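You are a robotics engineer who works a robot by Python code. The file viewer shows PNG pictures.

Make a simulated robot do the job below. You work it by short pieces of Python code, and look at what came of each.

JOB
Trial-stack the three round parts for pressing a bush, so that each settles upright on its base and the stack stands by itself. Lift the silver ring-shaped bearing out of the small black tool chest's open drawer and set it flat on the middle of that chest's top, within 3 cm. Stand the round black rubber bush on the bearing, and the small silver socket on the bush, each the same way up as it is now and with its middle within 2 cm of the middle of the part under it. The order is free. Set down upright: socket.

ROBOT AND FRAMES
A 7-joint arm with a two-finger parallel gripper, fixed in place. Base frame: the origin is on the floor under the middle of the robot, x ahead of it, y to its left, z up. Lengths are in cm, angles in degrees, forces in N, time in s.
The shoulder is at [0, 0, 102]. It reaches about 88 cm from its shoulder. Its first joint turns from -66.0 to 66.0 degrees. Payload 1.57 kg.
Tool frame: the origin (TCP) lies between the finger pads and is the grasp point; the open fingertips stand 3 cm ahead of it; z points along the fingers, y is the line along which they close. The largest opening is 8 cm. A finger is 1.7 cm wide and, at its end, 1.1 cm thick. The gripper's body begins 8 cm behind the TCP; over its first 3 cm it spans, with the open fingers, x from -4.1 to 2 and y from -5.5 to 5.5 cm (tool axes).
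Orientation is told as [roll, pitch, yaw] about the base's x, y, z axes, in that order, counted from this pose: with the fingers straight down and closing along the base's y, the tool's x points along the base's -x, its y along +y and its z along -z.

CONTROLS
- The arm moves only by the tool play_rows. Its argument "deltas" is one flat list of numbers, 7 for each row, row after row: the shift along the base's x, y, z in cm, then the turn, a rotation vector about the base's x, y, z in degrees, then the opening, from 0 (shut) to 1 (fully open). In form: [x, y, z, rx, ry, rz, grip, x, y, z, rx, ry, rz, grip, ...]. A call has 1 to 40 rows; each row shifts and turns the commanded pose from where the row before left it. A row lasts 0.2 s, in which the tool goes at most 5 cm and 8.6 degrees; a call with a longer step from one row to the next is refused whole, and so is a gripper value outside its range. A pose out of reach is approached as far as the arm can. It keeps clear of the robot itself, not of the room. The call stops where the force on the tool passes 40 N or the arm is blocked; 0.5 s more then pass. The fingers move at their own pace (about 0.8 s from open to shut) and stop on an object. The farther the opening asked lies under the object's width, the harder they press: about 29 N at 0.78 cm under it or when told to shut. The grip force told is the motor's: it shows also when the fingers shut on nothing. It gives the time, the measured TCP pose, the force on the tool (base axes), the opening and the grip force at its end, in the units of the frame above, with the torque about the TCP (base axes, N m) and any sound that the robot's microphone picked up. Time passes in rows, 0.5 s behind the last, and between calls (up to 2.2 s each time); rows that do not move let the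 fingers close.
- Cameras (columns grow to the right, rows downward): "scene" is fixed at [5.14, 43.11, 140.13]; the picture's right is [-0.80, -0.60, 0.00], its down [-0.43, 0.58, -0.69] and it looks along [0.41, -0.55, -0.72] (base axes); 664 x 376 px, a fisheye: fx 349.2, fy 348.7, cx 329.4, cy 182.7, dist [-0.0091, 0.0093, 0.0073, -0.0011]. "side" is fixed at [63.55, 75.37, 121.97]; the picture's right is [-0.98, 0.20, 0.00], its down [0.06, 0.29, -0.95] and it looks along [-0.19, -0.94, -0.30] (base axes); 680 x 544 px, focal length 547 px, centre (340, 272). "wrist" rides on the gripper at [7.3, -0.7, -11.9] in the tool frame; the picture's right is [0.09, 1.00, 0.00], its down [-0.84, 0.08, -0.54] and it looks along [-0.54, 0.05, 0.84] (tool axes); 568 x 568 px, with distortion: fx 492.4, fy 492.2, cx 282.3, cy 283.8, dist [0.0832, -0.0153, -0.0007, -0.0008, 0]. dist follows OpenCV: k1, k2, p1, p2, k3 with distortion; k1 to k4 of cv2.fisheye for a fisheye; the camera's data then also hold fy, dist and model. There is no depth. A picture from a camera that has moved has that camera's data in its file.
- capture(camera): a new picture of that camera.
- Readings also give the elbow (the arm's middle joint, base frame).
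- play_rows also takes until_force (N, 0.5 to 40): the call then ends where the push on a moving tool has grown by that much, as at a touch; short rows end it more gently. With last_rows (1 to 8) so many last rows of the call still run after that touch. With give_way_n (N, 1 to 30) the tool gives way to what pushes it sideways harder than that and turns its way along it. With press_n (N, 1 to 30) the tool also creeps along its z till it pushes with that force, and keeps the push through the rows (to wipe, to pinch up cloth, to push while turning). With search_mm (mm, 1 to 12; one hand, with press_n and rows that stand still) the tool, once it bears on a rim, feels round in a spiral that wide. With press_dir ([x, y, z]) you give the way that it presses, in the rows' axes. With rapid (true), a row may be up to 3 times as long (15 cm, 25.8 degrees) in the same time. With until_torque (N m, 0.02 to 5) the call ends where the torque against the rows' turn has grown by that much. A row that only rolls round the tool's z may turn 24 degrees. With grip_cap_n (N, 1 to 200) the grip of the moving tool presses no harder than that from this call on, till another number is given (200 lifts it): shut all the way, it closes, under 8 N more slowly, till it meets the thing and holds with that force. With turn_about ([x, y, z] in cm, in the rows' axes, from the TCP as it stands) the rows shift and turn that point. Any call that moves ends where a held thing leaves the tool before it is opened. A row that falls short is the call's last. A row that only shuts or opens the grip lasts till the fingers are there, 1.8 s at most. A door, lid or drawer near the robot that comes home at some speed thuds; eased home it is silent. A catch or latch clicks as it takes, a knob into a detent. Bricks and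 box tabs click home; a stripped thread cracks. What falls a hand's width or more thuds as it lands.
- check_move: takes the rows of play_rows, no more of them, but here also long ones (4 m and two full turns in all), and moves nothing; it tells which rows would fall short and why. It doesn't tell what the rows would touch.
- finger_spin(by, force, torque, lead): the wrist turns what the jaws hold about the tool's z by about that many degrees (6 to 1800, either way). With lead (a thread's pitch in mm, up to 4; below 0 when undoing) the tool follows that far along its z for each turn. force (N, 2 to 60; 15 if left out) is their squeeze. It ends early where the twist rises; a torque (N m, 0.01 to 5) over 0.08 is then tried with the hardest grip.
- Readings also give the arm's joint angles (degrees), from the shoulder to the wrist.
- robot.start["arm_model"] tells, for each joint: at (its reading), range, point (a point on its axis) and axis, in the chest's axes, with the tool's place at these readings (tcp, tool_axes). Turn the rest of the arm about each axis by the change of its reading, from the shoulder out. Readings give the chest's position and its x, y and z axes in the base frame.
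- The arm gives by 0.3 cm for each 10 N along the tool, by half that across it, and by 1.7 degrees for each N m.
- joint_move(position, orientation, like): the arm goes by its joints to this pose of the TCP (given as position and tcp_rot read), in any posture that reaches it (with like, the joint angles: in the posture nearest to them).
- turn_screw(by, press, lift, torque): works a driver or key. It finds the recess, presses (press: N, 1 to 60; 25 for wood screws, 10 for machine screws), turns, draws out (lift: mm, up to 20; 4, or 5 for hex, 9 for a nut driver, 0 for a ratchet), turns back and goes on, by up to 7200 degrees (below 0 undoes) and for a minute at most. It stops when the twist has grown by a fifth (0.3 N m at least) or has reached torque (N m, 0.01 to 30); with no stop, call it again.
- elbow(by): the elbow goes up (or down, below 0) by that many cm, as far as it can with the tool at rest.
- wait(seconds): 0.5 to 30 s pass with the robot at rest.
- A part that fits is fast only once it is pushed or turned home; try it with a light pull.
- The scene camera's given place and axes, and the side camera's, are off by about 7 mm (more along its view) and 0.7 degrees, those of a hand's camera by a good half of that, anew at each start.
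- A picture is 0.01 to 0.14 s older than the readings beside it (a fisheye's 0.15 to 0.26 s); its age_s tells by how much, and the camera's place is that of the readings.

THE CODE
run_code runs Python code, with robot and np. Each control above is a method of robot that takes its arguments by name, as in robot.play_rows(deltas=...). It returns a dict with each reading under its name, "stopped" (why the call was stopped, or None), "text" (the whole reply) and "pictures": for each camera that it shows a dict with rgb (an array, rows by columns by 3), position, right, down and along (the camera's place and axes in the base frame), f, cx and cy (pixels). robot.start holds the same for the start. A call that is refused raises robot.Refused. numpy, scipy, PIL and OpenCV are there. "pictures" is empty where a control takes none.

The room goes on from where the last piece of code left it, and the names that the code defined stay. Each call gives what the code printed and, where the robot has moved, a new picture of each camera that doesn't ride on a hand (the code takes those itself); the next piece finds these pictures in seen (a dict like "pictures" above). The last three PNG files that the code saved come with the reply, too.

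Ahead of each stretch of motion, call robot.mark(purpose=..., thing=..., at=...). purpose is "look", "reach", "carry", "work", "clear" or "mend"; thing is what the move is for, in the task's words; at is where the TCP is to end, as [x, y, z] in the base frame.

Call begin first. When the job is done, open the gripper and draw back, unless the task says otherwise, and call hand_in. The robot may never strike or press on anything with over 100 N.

Request:
begin()

```text
The code runs in /workdir/runs/start0.
t: 0.0
position: [39.7, -17.01, 115.84]
tcp_rot: [-0.1, -0.1, -0.1]
ft_force: [0.3, 0.4, 0.3]
moment: [-0.01, -0.01, -0.01]
grip_width: 8.0
finger_force: 0.1
joint angles: [23.1, 15.1, 5.8, 71.0, 0.0, 88.0, -23.1]
elbow: [13.1, -5.43, 136.07]
chest position: [-0.03, 0.05, 102.0]
chest axes: [[1.0, 0.0, 0.0], [0.0, 1.0, 0.0], [0.0, 0.0, 1.0]]
at 0 s; pictures: scene, side
```

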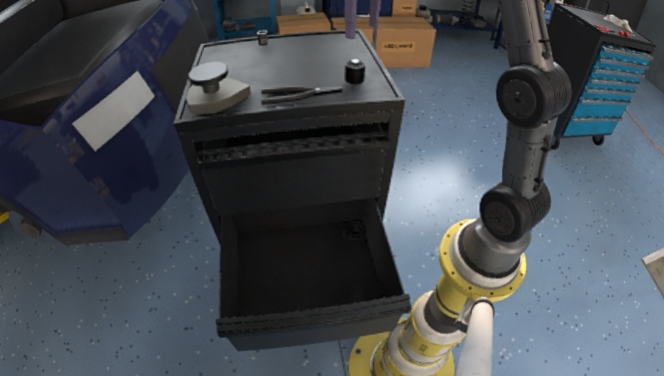

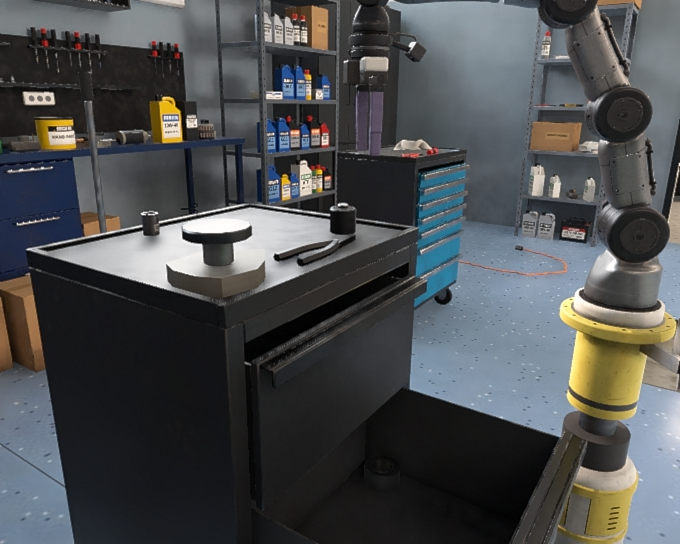

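```python
import cv2, json
from PIL import Image
print({k:(v if k not in('pictures',) else None) for k,v in robot.start.items()})
P=robot.start['pictures']
for k,v in P.items(): print(k,{a:b for a,b in v.items() if a!='rgb'})
w=robot.capture(camera='wrist')
print(w['text'])
W0=w['pictures']['wrist']
print({a:b for a,b in W0.items() if a!='rgb'})
def save(img,name,s=2,box=None,gamma=1):
    if box is not None: img=img[box[1]:box[3],box[0]:box[2]]
    if gamma!=1: img=(255*(img/255.)**gamma).astype(np.uint8)
    Image.fromarray(cv2.resize(img,None,fx=s,fy=s,interpolation=cv2.INTER_CUBIC)).save(name)
save(P['scene']['rgb'],'a.png',3,(150,0,450,376),0.6)
save(P['side']['rgb'],'b.png',2,None,0.6)
save(W0['rgb'],'c.png',2)
```

```text
{'stopped': None, 'text': 't: 0.0\nposition: [39.7, -17.01, 115.84]\ntcp_rot: [-0.1, -0.1, -0.1]\nft_force: [0.3, 0.4, 0.3]\nmoment: [-0.01, -0.01, -0.01]\ngrip_width: 8.0\nfinger_force: 0.1\njoint angles: [23.1, 15.1, 5.8, 71.0, 0.0, 88.0, -23.1]\nelbow: [13.1, -5.43, 136.07]\nchest position: [-0.03, 0.05, 102.0]\nchest axes: [[1.0, 0.0, 0.0], [0.0, 1.0, 0.0], [0.0, 0.0, 1.0]]', 't': 0.0, 'position': [39.7, -17.01, 115.84], 'tcp_rot': [-0.1, -0.1, -0.1], 'ft_force': [0.3, 0.4, 0.3], 'moment': [-0.01, -0.01, -0.01], 'grip_width': 8.0, 'finger_force': 0.1, 'joint angles': [23.1, 15.1, 5.8, 71.0, 0.0, 88.0, -23.1], 'elbow': [13.1, -5.43, 136.07], 'chest position': [-0.03, 0.05, 102.0], 'chest axes': [[1.0, 0.0, 0.0], [0.0, 1.0, 0.0], [0.0, 0.0, 1.0]], 'pictures': None, 'arm_model': {'at': [23.13, 15.14, 5.77, 71.04, 0.0, 88.04, -23.12], 'range': [[-64.0, 64.0], [-84.0, 118.0], [-26.0, 95.0], [2.0, 147.0], [-164.0, 164.0], [-115.0, 115.0], [-172.0, 172.0]], 'point': [[0.0, 0.0, -11.8], [0.0, 0.0, 0.0], [4.44, -1.9, 17.84], [12.97, -5.54, 34.08], [21.6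, -9.23, 36.63], [39.75, -16.98, 35.95], [39.75, -16.98, 29.35]], 'axis': [[0.0, 0.0, -1.0], [0.3928, 0.9196, 0.0], [0.3928, 0.9196, 0.0], [0.3928, 0.9196, 0.0], [0.9191, -0.3926, -0.0341], [0.3928, 0.9196, -0.0001], [0.0001, -0.0001, -1.0]], 'slides': [False, False, False, False, False, False, False], 'tcp': [39.75, -16.98, 13.85], 'tool_axes': [[-1.0, 0.0001, -0.0001], [0.0001, 1.0, -0.0001], [0.0001, -0.0001, -1.0]]}}
scene {'position': array([  5.14,  43.11, 140.13]), 'right': array([-0.8011, -0.5986,  0.    ]), 'down': array([-0.4325,  0.5788, -0.6913]), 'along': array([ 0.4138, -0.5538, -0.7225]), 'f': 349.2, 'cx': 329.4, 'cy': 182.7, 'fy': 348.7, 'dist': array([-0.0091,  0.0093,  0.0073, -0.0011]), 'model': 'fisheye', 'age_s': 0.19}
wrist {'position': array([ 32.45, -17.54, 127.84]), 'right': array([-0.092 ,  0.9958, -0.001 ]), 'down': array([0.8367, 0.0779, 0.5421]), 'along': array([ 0.5399,  0.049 , -0.8403]), 'f': 492.4, 'cx': 282.3, 'cy': 283.8, 'fy': 492.2, 'dist': array([ 0.0832, -0.0153, -0.0007, -0.0008,  0.    ]), 'model': 'radial', 'age_s': 0.032}
side {'position': array([ 63.55,  75.37, 121.97]), 'right': array([-0.9803,  0.1977,  0.    ]), 'down': array([ 0.0586,  0.2908, -0.955 ]), 'along': array([-0.1888, -0.9361, -0.2966]), 'f': 546.9, 'cx': 340.0, 'cy': 272.0, 'age_s': 0.043}
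taken
{'position': array([ 32.45, -17.54, 127.84]), 'right': array([-0.092 ,  0.9958, -0.001 ]), 'down': array([0.8367, 0.0779, 0.5421]), 'along': array([ 0.5399,  0.049 , -0.8403]), 'f': 492.4, 'cx': 282.3, 'cy': 283.8, 'fy': 492.2, 'dist': array([ 0.0832, -0.0153, -0.0007, -0.0008,  0.    ]), 'model': 'radial', 'age_s': 0.032}
at 0 s; pictures: a.png, b.png, c.png
```

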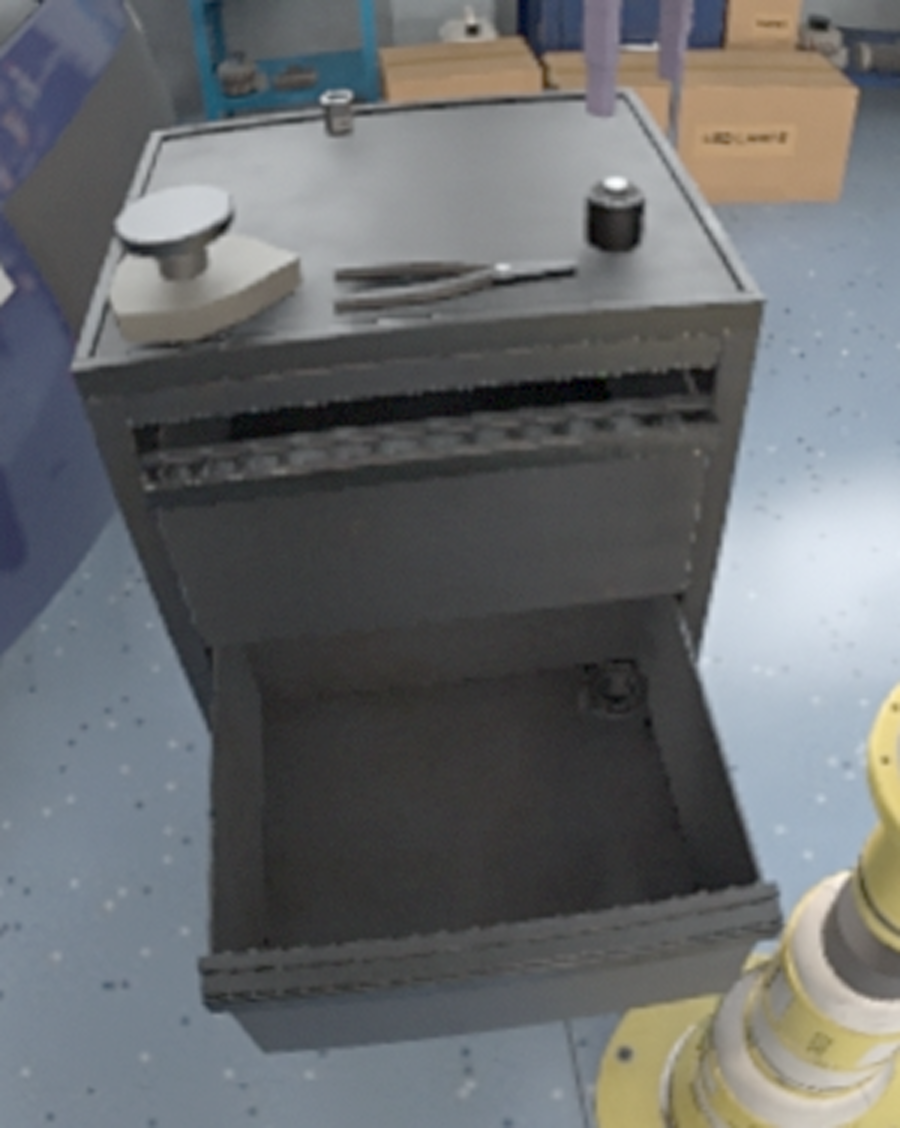

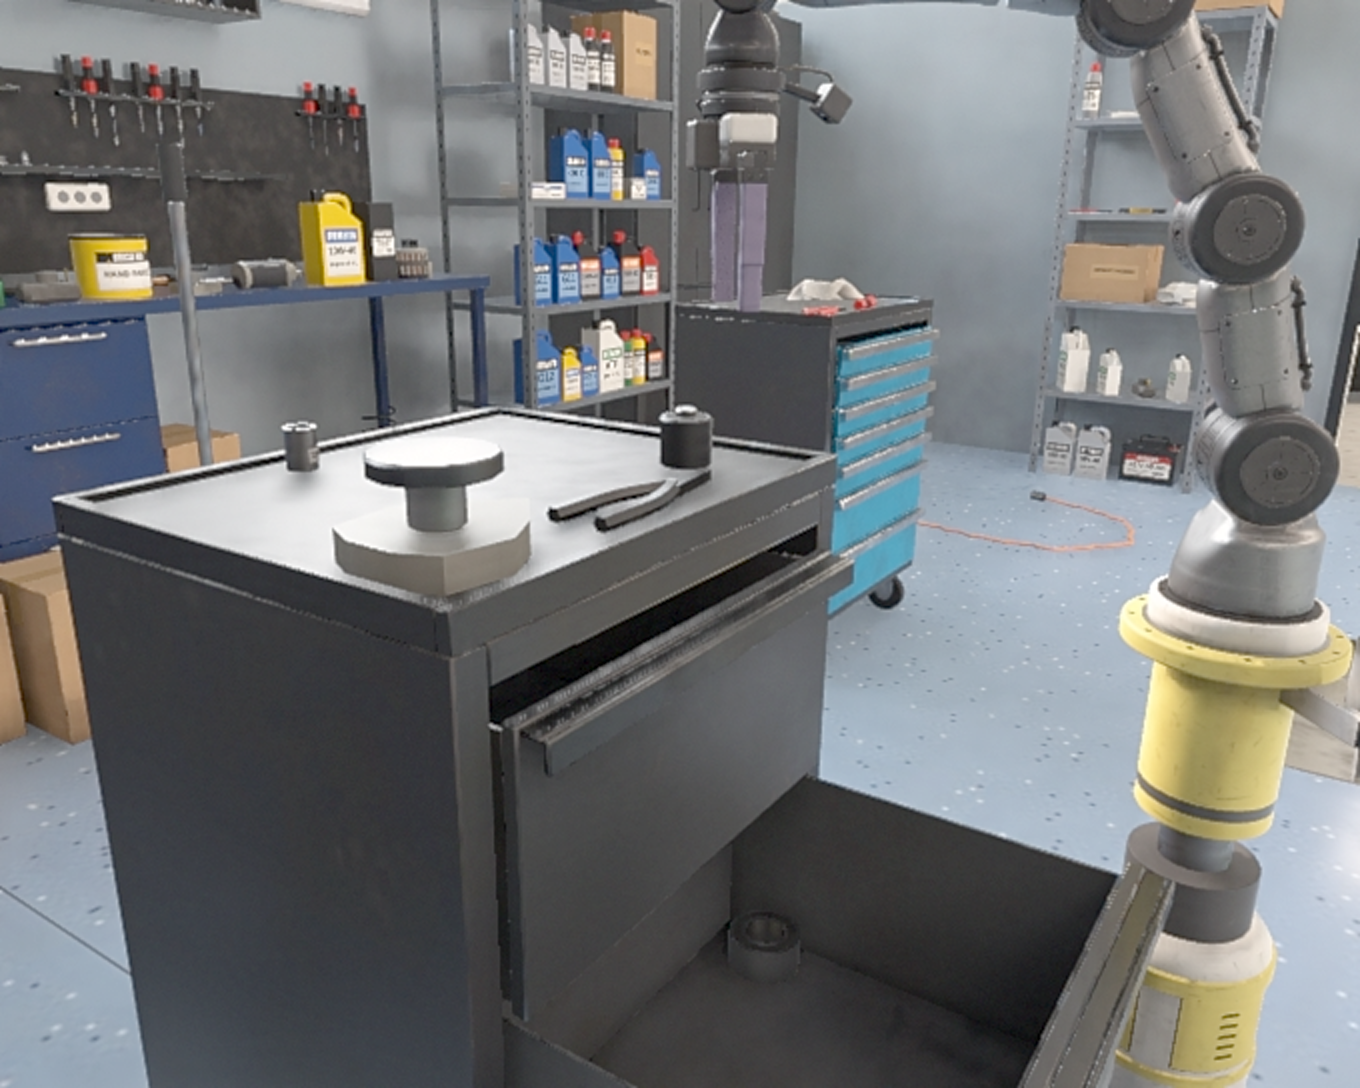

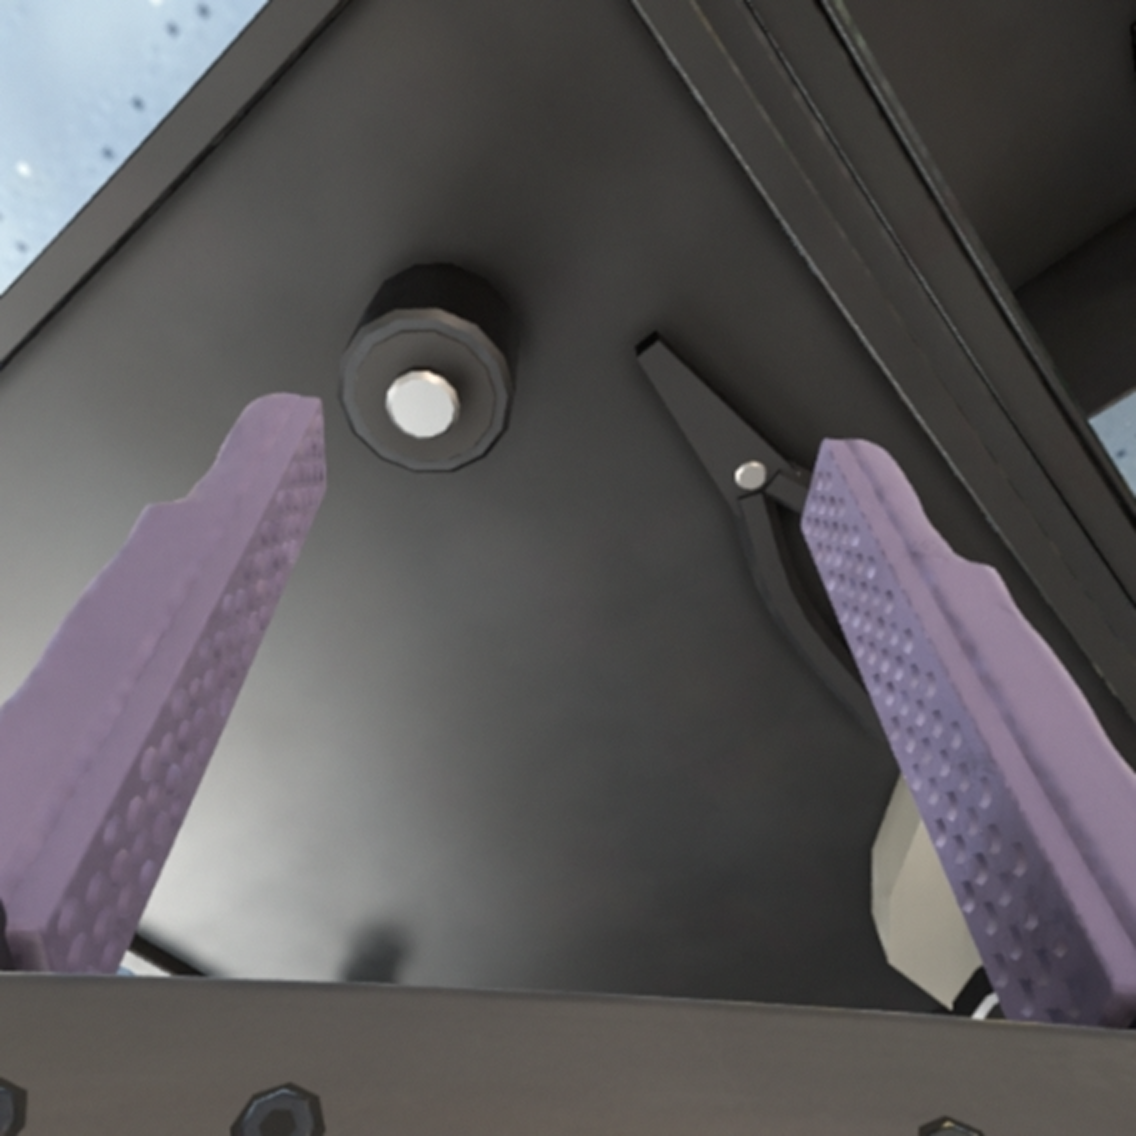

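```python
def avg(cam,n=8):
    ims=[]
    for i in range(n):
        p=robot.capture(camera=cam)['pictures'][cam]; ims.append(p['rgb'].astype(float))
    p=dict(p); p['rgb']=np.mean(ims,0).astype(np.uint8); p['fl']=np.mean(ims,0); return p
SC=avg('scene'); SD=avg('side'); W0=avg('wrist',3)
def ray(c,u,v):
    K=np.array([[c['f'],0,c['cx']],[0,c.get('fy',c['f']),c['cy']],[0,0,1.]])
    pt=np.array([[[u,v]]],float)
    m=c.get('model')
    if m=='fisheye': x,y=cv2.fisheye.undistortPoints(pt,K,np.array(c['dist'],float))[0,0]
    elif m=='radial': x,y=cv2.undistortPoints(pt,K,np.array(c['dist'],float))[0,0]
    else: x,y=(u-c['cx'])/c['f'],(v-c['cy'])/c['f']
    d=np.array(c['along'])+x*np.array(c['right'])+y*np.array(c['down'])
    return np.array(c['position'],float),d/np.linalg.norm(d)
def proj(c,p):
    p=np.atleast_2d(np.array(p,float))-c['position']
    q=np.stack([p@c['right'],p@c['down'],p@c['along']],1)
    K=np.array([[c['f'],0,c['cx']],[0,c.get('fy',c['f']),c['cy']],[0,0,1.]])
    m=c.get('model')
    if m=='fisheye': r=cv2.fisheye.projectPoints(q[None],np.zeros(3),np.zeros(3),K,np.array(c['dist'],float))[0][0]
    elif m=='radial': r=cv2.projectPoints(q,np.zeros(3),np.zeros(3),K,np.array(c['dist'],float))[0][:,0]
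    else: r=q[:,:2]/q[:,2:]*c['f']+[c['cx'],c['cy']]
    return r.squeeze()
def tri(*rs):
    A=np.zeros((3,3));b=np.zeros(3)
    for o,d in rs:
        M=np.eye(3)-np.outer(d,d);A+=M;b+=M@o
    p=np.linalg.solve(A,b)
    return p.round(2),[round(float(np.linalg.norm(np.cross(p-o,d))),2) for o,d in rs]
def onz(c,u,v,z):
    o,d=ray(c,u,v); return (o+d*(z-o[2])/d[2]).round(2)
def crop(c,name,box,s,gamma=0.6,pts=(),step=10,gain=1):
    img=c.get('fl',c['rgb']).astype(float)[box[1]:box[3],box[0]:box[2]]
    img=(255*np.clip(img*gain/255.,0,1)**gamma).astype(np.uint8)
    img=cv2.resize(img,None,fx=s,fy=s,interpolation=cv2.INTER_CUBIC).copy()
    for u in range((box[0]+step-1)//step*step,box[2],step):
        x=int((u-box[0]+.5)*s); cv2.line(img,(x,0),(x,8),(255,255,0),1); cv2.putText(img,str(u),(x-12,20),0,.35,(255,255,0),1)
    for v in range((box[1]+step-1)//step*step,box[3],step):
        y=int((v-box[1]+.5)*s); cv2.line(img,(0,y),(8,y),(255,255,0),1); cv2.putText(img,str(v),(10,y+4),0,.35,(255,255,0),1)
    for p in pts:
        cv2.circle(img,(int((p[0]-box[0]+.5)*s),int((p[1]-box[1]+.5)*s)),2,(255,0,0),-1)
    Image.fromarray(img).save(name)
crop(SC,'a.png',(310,180,420,290),9,0.6,gain=2.5)
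crop(SD,'b.png',(330,380,460,510),8,0.6,gain=2.5)
crop(SC,'c.png',(165,15,415,175),5,0.6)
```

```text
at 0 s; pictures: a.png, b.png, c.png
```

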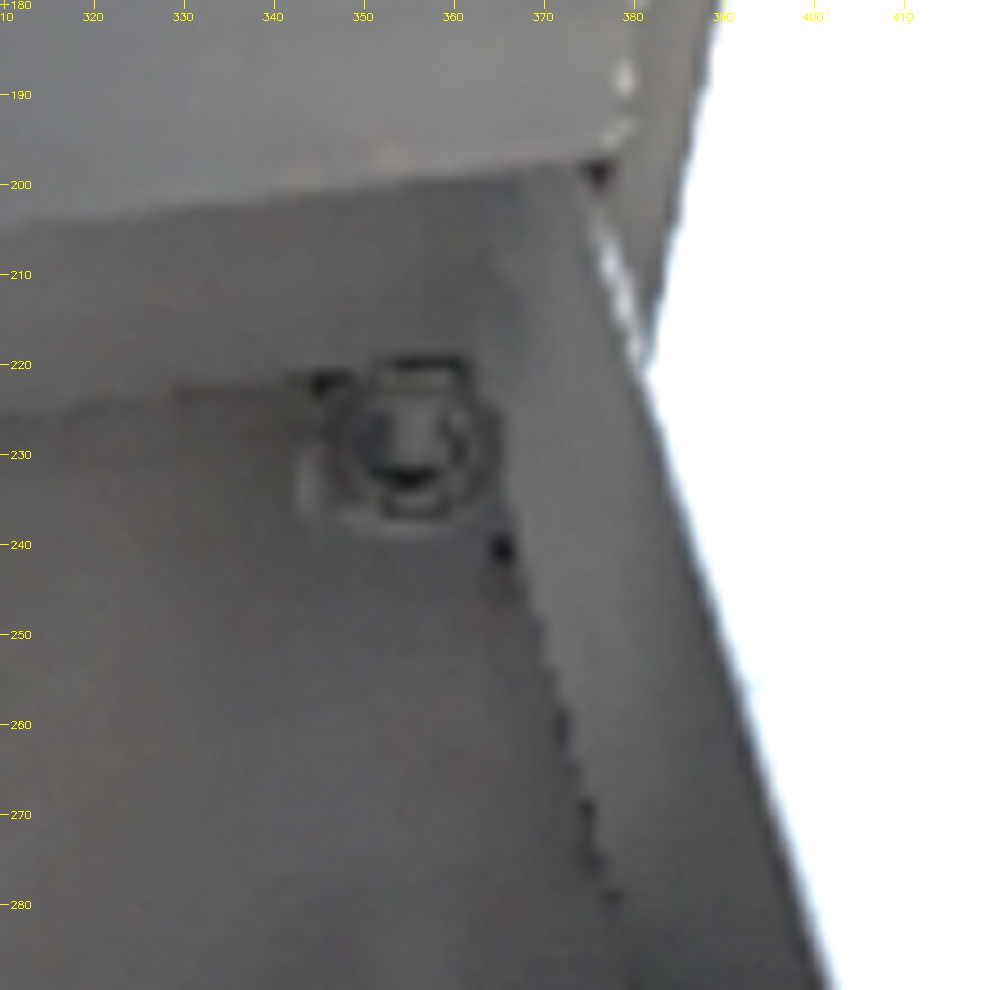

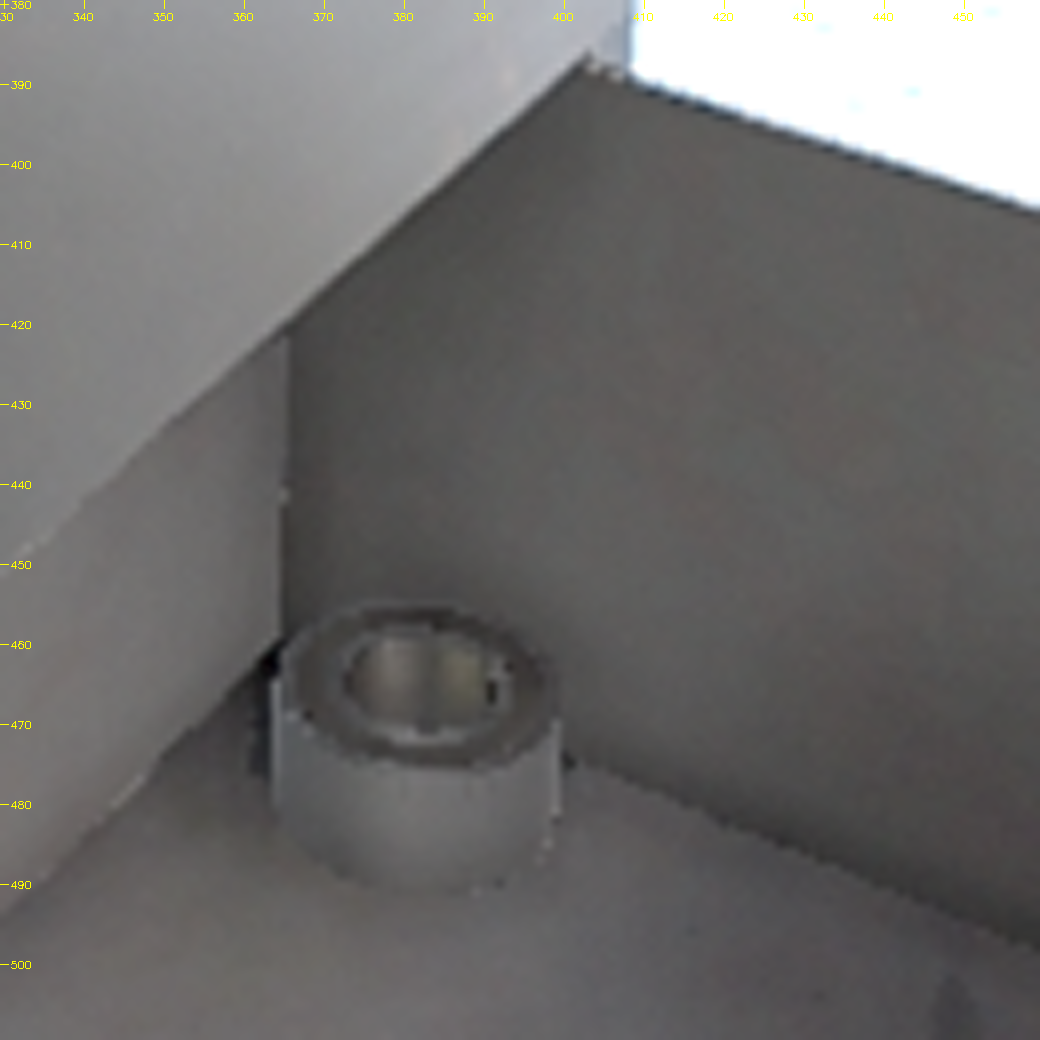

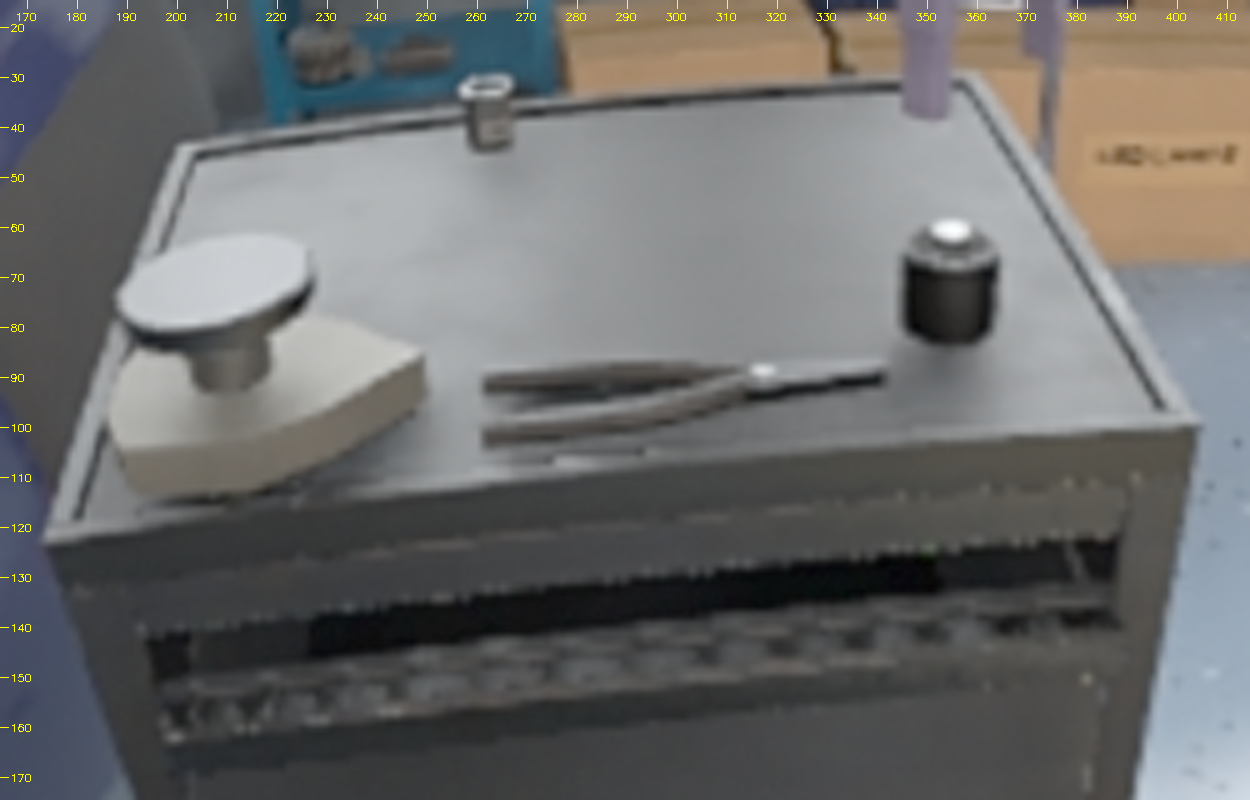

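```python
crop(SD,'a.png',(20,190,280,350),5,0.6)
crop(SD,'b.png',(220,180,440,330),6,0.6)
crop(SD,'c.png',(230,370,600,544),4,0.6,gain=1.5,step=20)
```

```text
at 0 s; pictures: a.png, b.png, c.png
```

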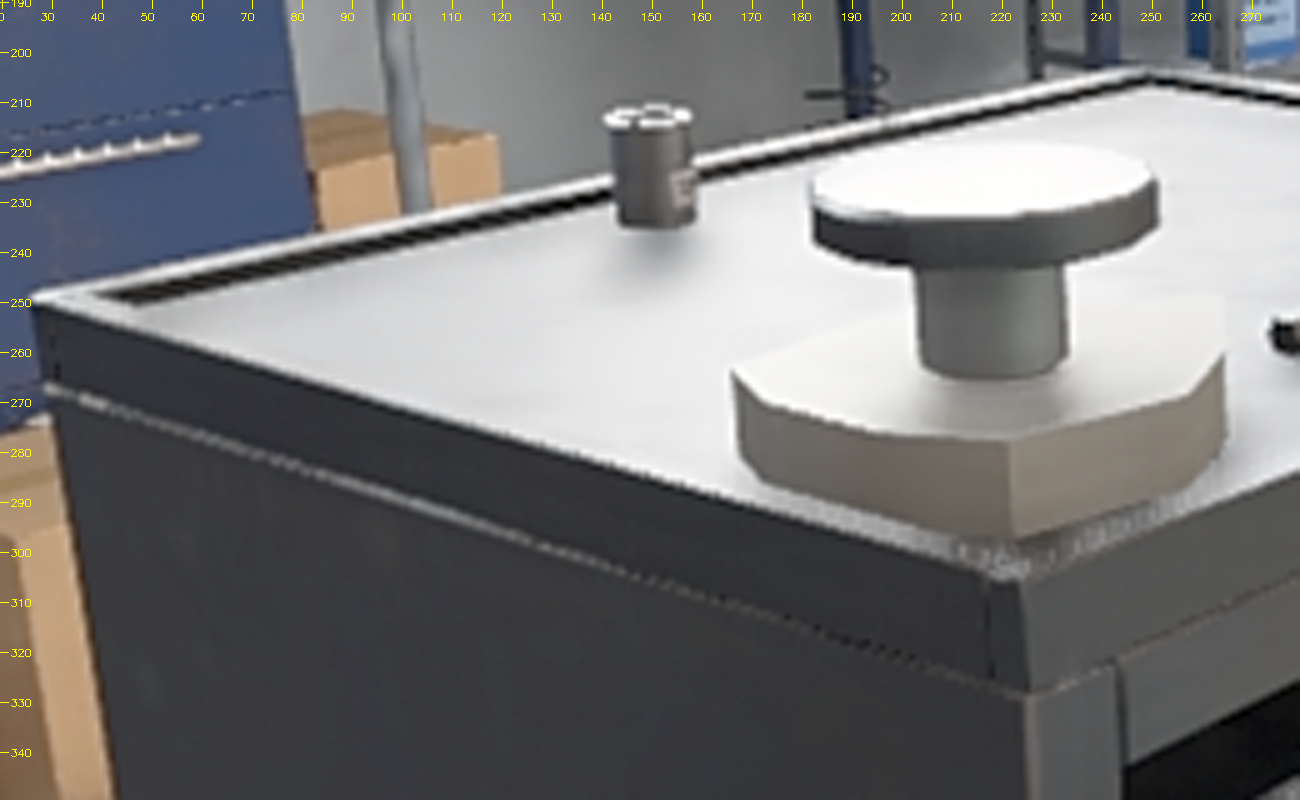

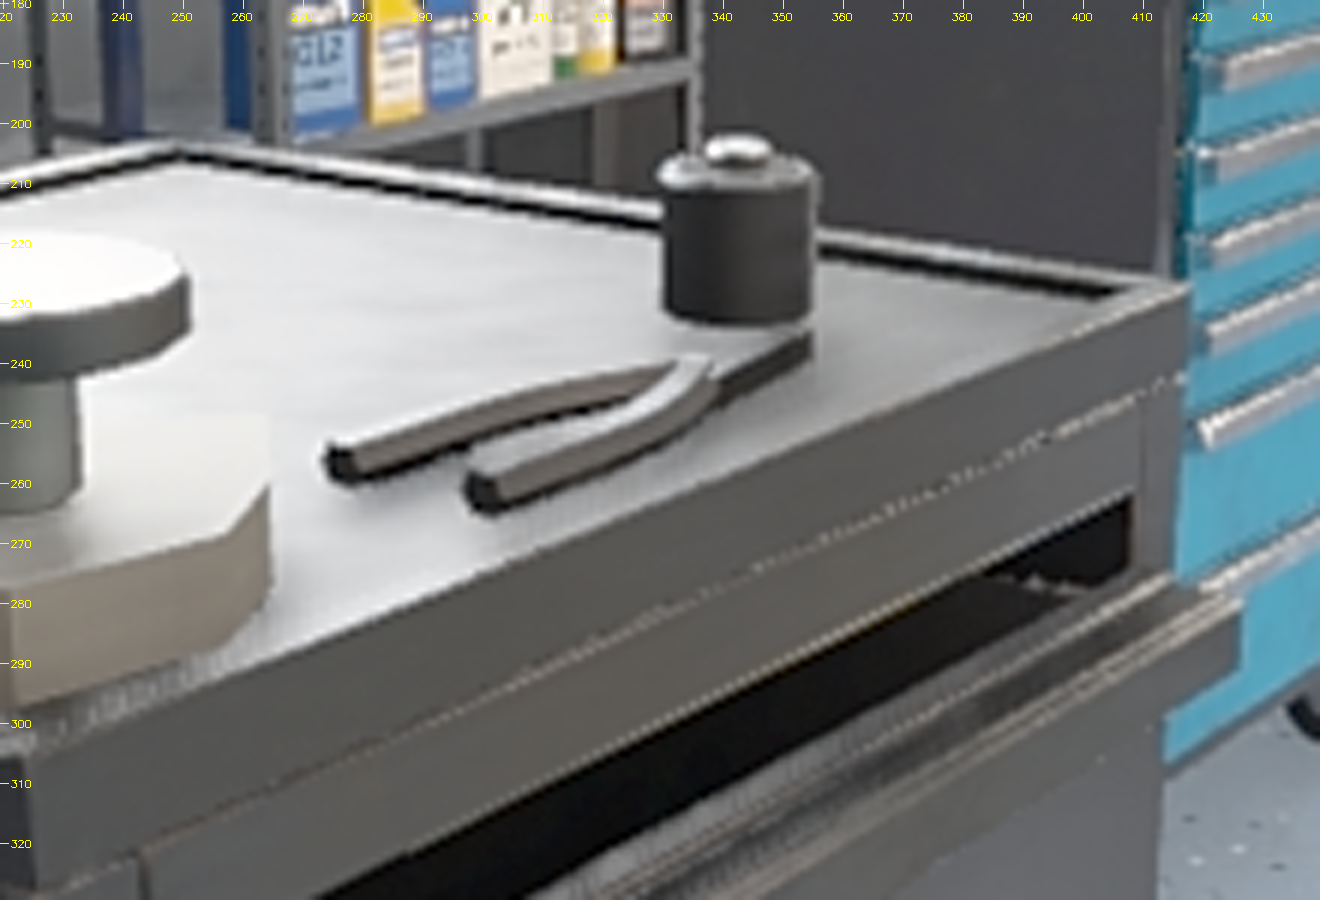

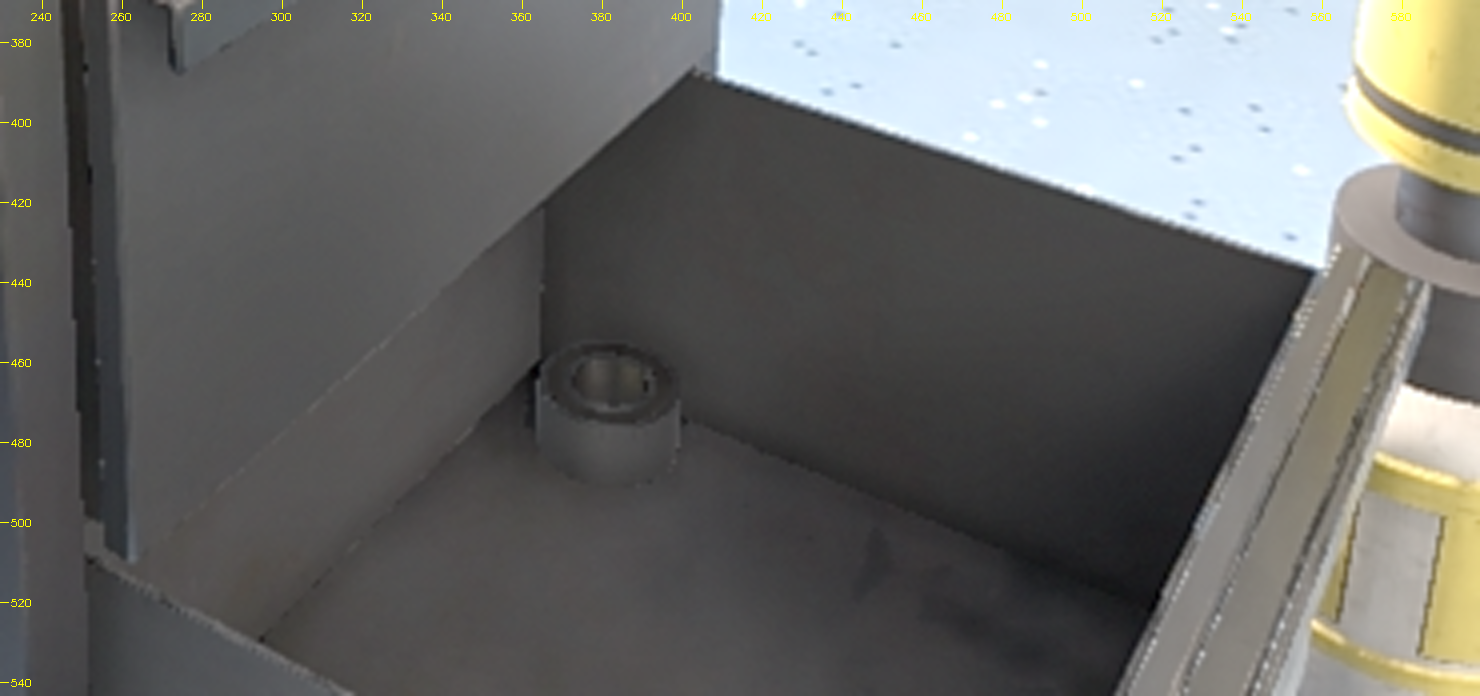

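```python
crop(SC,'a.png',(200,180,430,360),5,0.6,gain=1.5)
crop(SD,'b.png',(320,0,450,170),7,0.6)
crop(SD,'c.png',(125,195,175,245),18,0.7,step=5)
```

```text
at 0 s; pictures: a.png, b.png, c.png
```

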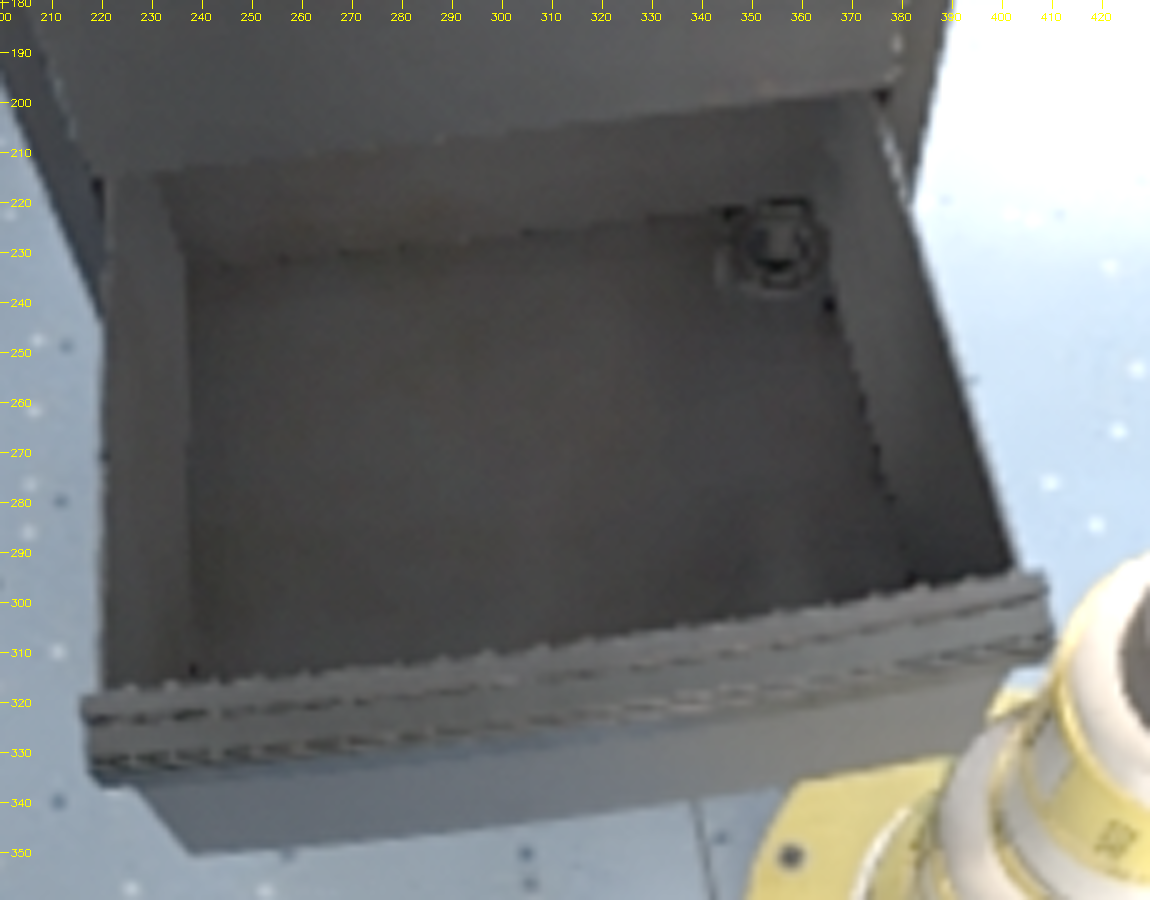

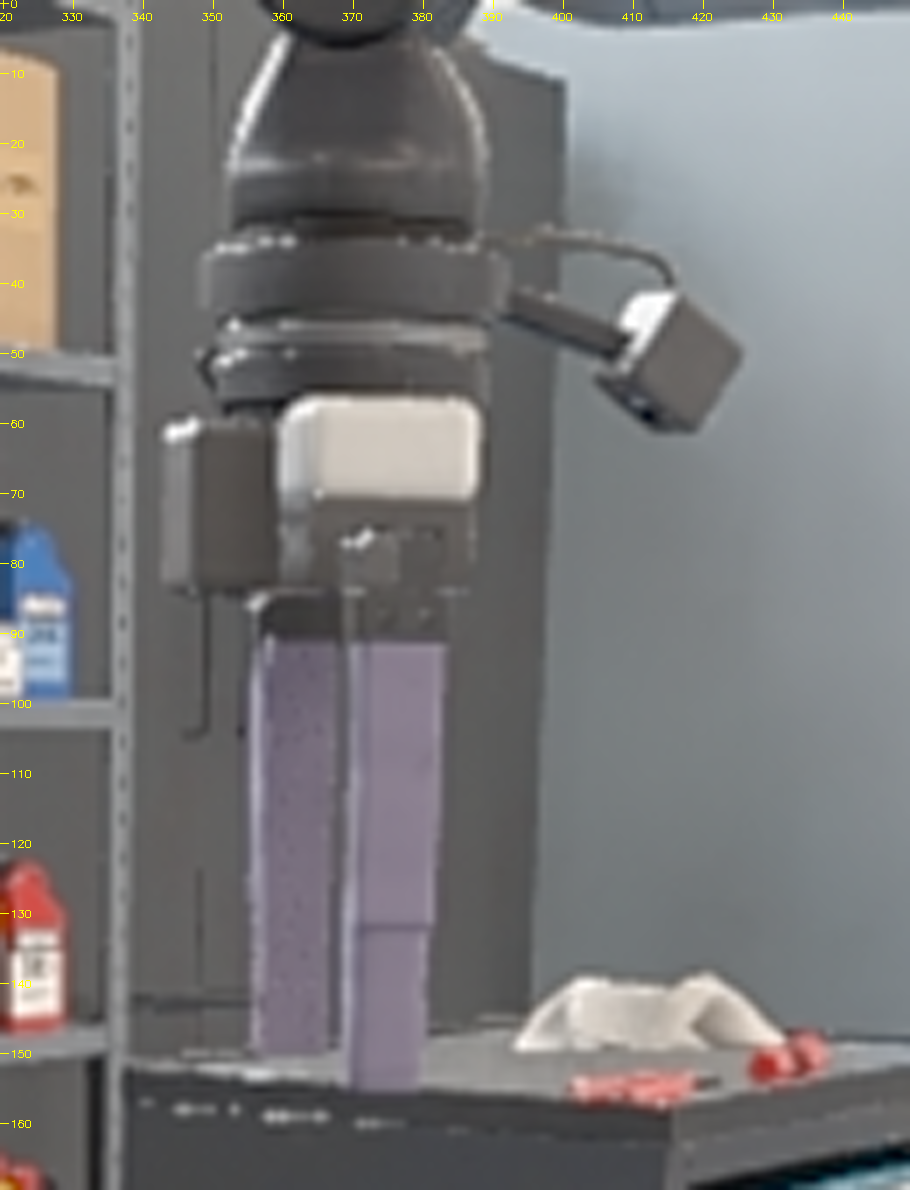

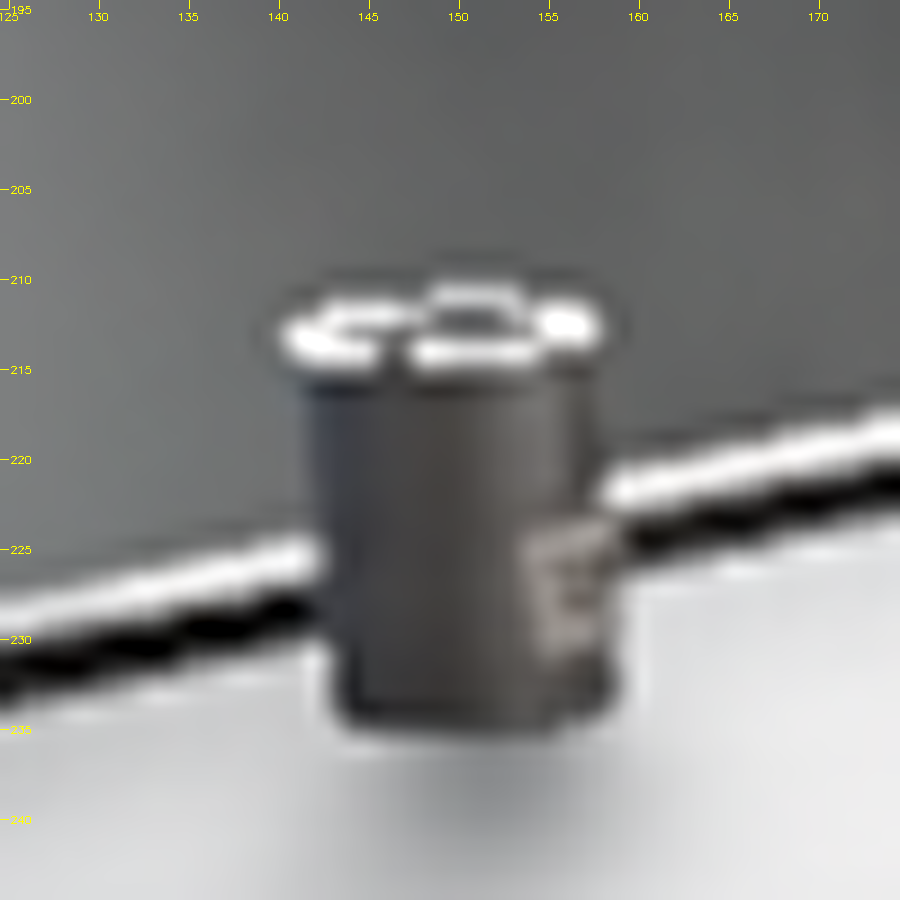

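```python
M={'FL':((173.5,122),(224.5,305.5)),'FR':((404.5,99),(417.5,227)),'BL':((200,43.5),(26,249)),'BR':((359.5,28.5),(249,202.8)),
'bushtop':((354.7,60.5),(342.5,204)),'socktop':((261.8,31.5),(149.2,212.7)),'pivot':((317.3,89),(335,239.3)),
'beartop':((355.7,228.2),(382,465)),'drawerR_back':((375,199),(404,387.5)),'drawerR_front':((403,294),(559,437.5)),
'upperfront_BL':((218,215),(262,509.5)),'fingerL':((350,37.5),(374.5,155.2)),'handleL':((198,162),(274,370.5)),'handleR':((389,143),(426.5,280)),
'corner':((361.5,220),(364.5,460))}
T={}
for k,(a,b) in M.items():
    T[k]=tri(ray(SC,*a),ray(SD,*b));print(k,T[k])
print('wrist bush',tri(ray(W0,211,201.5),ray(SC,*M['bushtop'][0])),tri(ray(W0,211,201.5),ray(SD,*M['bushtop'][1])))
print('wrist pivot',tri(ray(W0,375,237.5),ray(SC,*M['pivot'][0])),tri(ray(W0,375,237.5),ray(SD,*M['pivot'][1])))
print(proj(SC,[39.7,-17.01+4.55,112.84]),proj(SD,[39.7,-17.01+4.55,112.84]),proj(SC,[39.7,-17.01-4.55,112.84]),proj(SD,[39.7,-17.01-4.55,112.84]))
```

```text
FL (array([ 64.75,  17.93, 100.5 ]), [0.24, 0.24])
FR (array([ 30.26, -17.68, 100.06]), [0.16, 0.16])
BL (array([ 93.37,  -9.99, 101.22]), [0.14, 0.14])
BR (array([ 59.57, -45.17, 100.87]), [0.04, 0.04])
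bushtop (array([ 44.08, -18.58, 104.63]), [0.15, 0.15])
socktop (array([ 77.16, -21.08, 103.86]), [0.16, 0.16])
pivot (array([ 47.26,  -8.73, 100.61]), [0.3, 0.3])
beartop (array([ 37.02, -13.12,  53.14]), [0.29, 0.29])
drawerR_back (array([ 32.58, -14.31,  69.08]), [0.43, 0.43])
drawerR_front (array([12.17,  5.88, 68.64]), [0.41, 0.41])
upperfront_BL (array([61.54, 16.42, 71.2 ]), [0.65, 0.65])
fingerL (array([ 40.49, -10.84, 113.77]), [0.1, 0.1])
handleL (array([59.55, 17.71, 91.83]), [0.38, 0.38])
handleR (array([ 30.02, -12.11,  91.51]), [0.33, 0.33])
corner (array([ 38.8 , -19.47,  49.75]), [0.56, 0.56])
wrist bush (array([ 44.12, -20.11, 103.47]), [0.81, 0.81]) (array([ 43.39, -20.39, 104.24]), [0.42, 0.42])
wrist pivot (array([47.44, -9.91, 99.2 ]), [0.67, 0.67]) (array([ 46.66, -10.54, 100.24]), [0.43, 0.43])
[357.65476355  39.83486203] [376.79185109 160.57911209] [380.37649993  27.97520061] [363.54669821 155.49360127]
at 0 s; pictures: none, as the robot has not moved
```

```python
from scipy.spatial.transform import Rotation as Rot
R0=np.diag([-1.,1,-1])
def Rtool(rpy): return Rot.from_euler('xyz',rpy,degrees=True).as_matrix()@R0
def rpy_of(R): return Rot.from_matrix(R@R0.T).as_euler('xyz',degrees=True)
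p0=np.array(robot.start['position']);Rt0=Rtool(robot.start['tcp_rot'])
print(Rt0.T@(W0['position']-p0),Rt0.T@W0['right'],Rt0.T@W0['down'],Rt0.T@W0['along'])
pts=[proj(W0,p0+Rt0@np.array([x,y,z])) for x in(.85,-.85) for y in(-4,4) for z in (3,0,-3,-6)]
print(np.round(pts,1))
crop(W0,'a.png',(0,110,280,500),4,0.8,pts,step=20)
crop(W0,'b.png',(300,140,568,530),4,0.8,pts,step=20)
crop(SC,'c.png',(330,0,400,90),12,0.8,step=5)
print(w.keys())
```

```text
[  7.22810895  -0.56361799 -12.01166832] [ 9.37394604e-02  9.95637856e-01 -9.01321231e-04] [-0.83750763  0.07841648 -0.54077678] [-0.53834623  0.05141039  0.84115243]
[[156.1 188.5]
 [132.4 230.9]
 [ 97.1 292.9]
 [ 38.4 394. ]
 [401.9 210.3]
 [423.9 255.1]
 [456.3 320.3]
 [509.3 424.8]
 [158.6 235.9]
 [136.7 283.8]
 [104.7 352.5]
 [ 53.1 461.2]
 [390.7 255.2]
 [409.5 304.9]
 [436.7 375.7]
 [479.8 486.1]]
dict_keys(['stopped', 'text', 'taken', 'pictures'])
at 0 s; pictures: a.png, b.png, c.png
```

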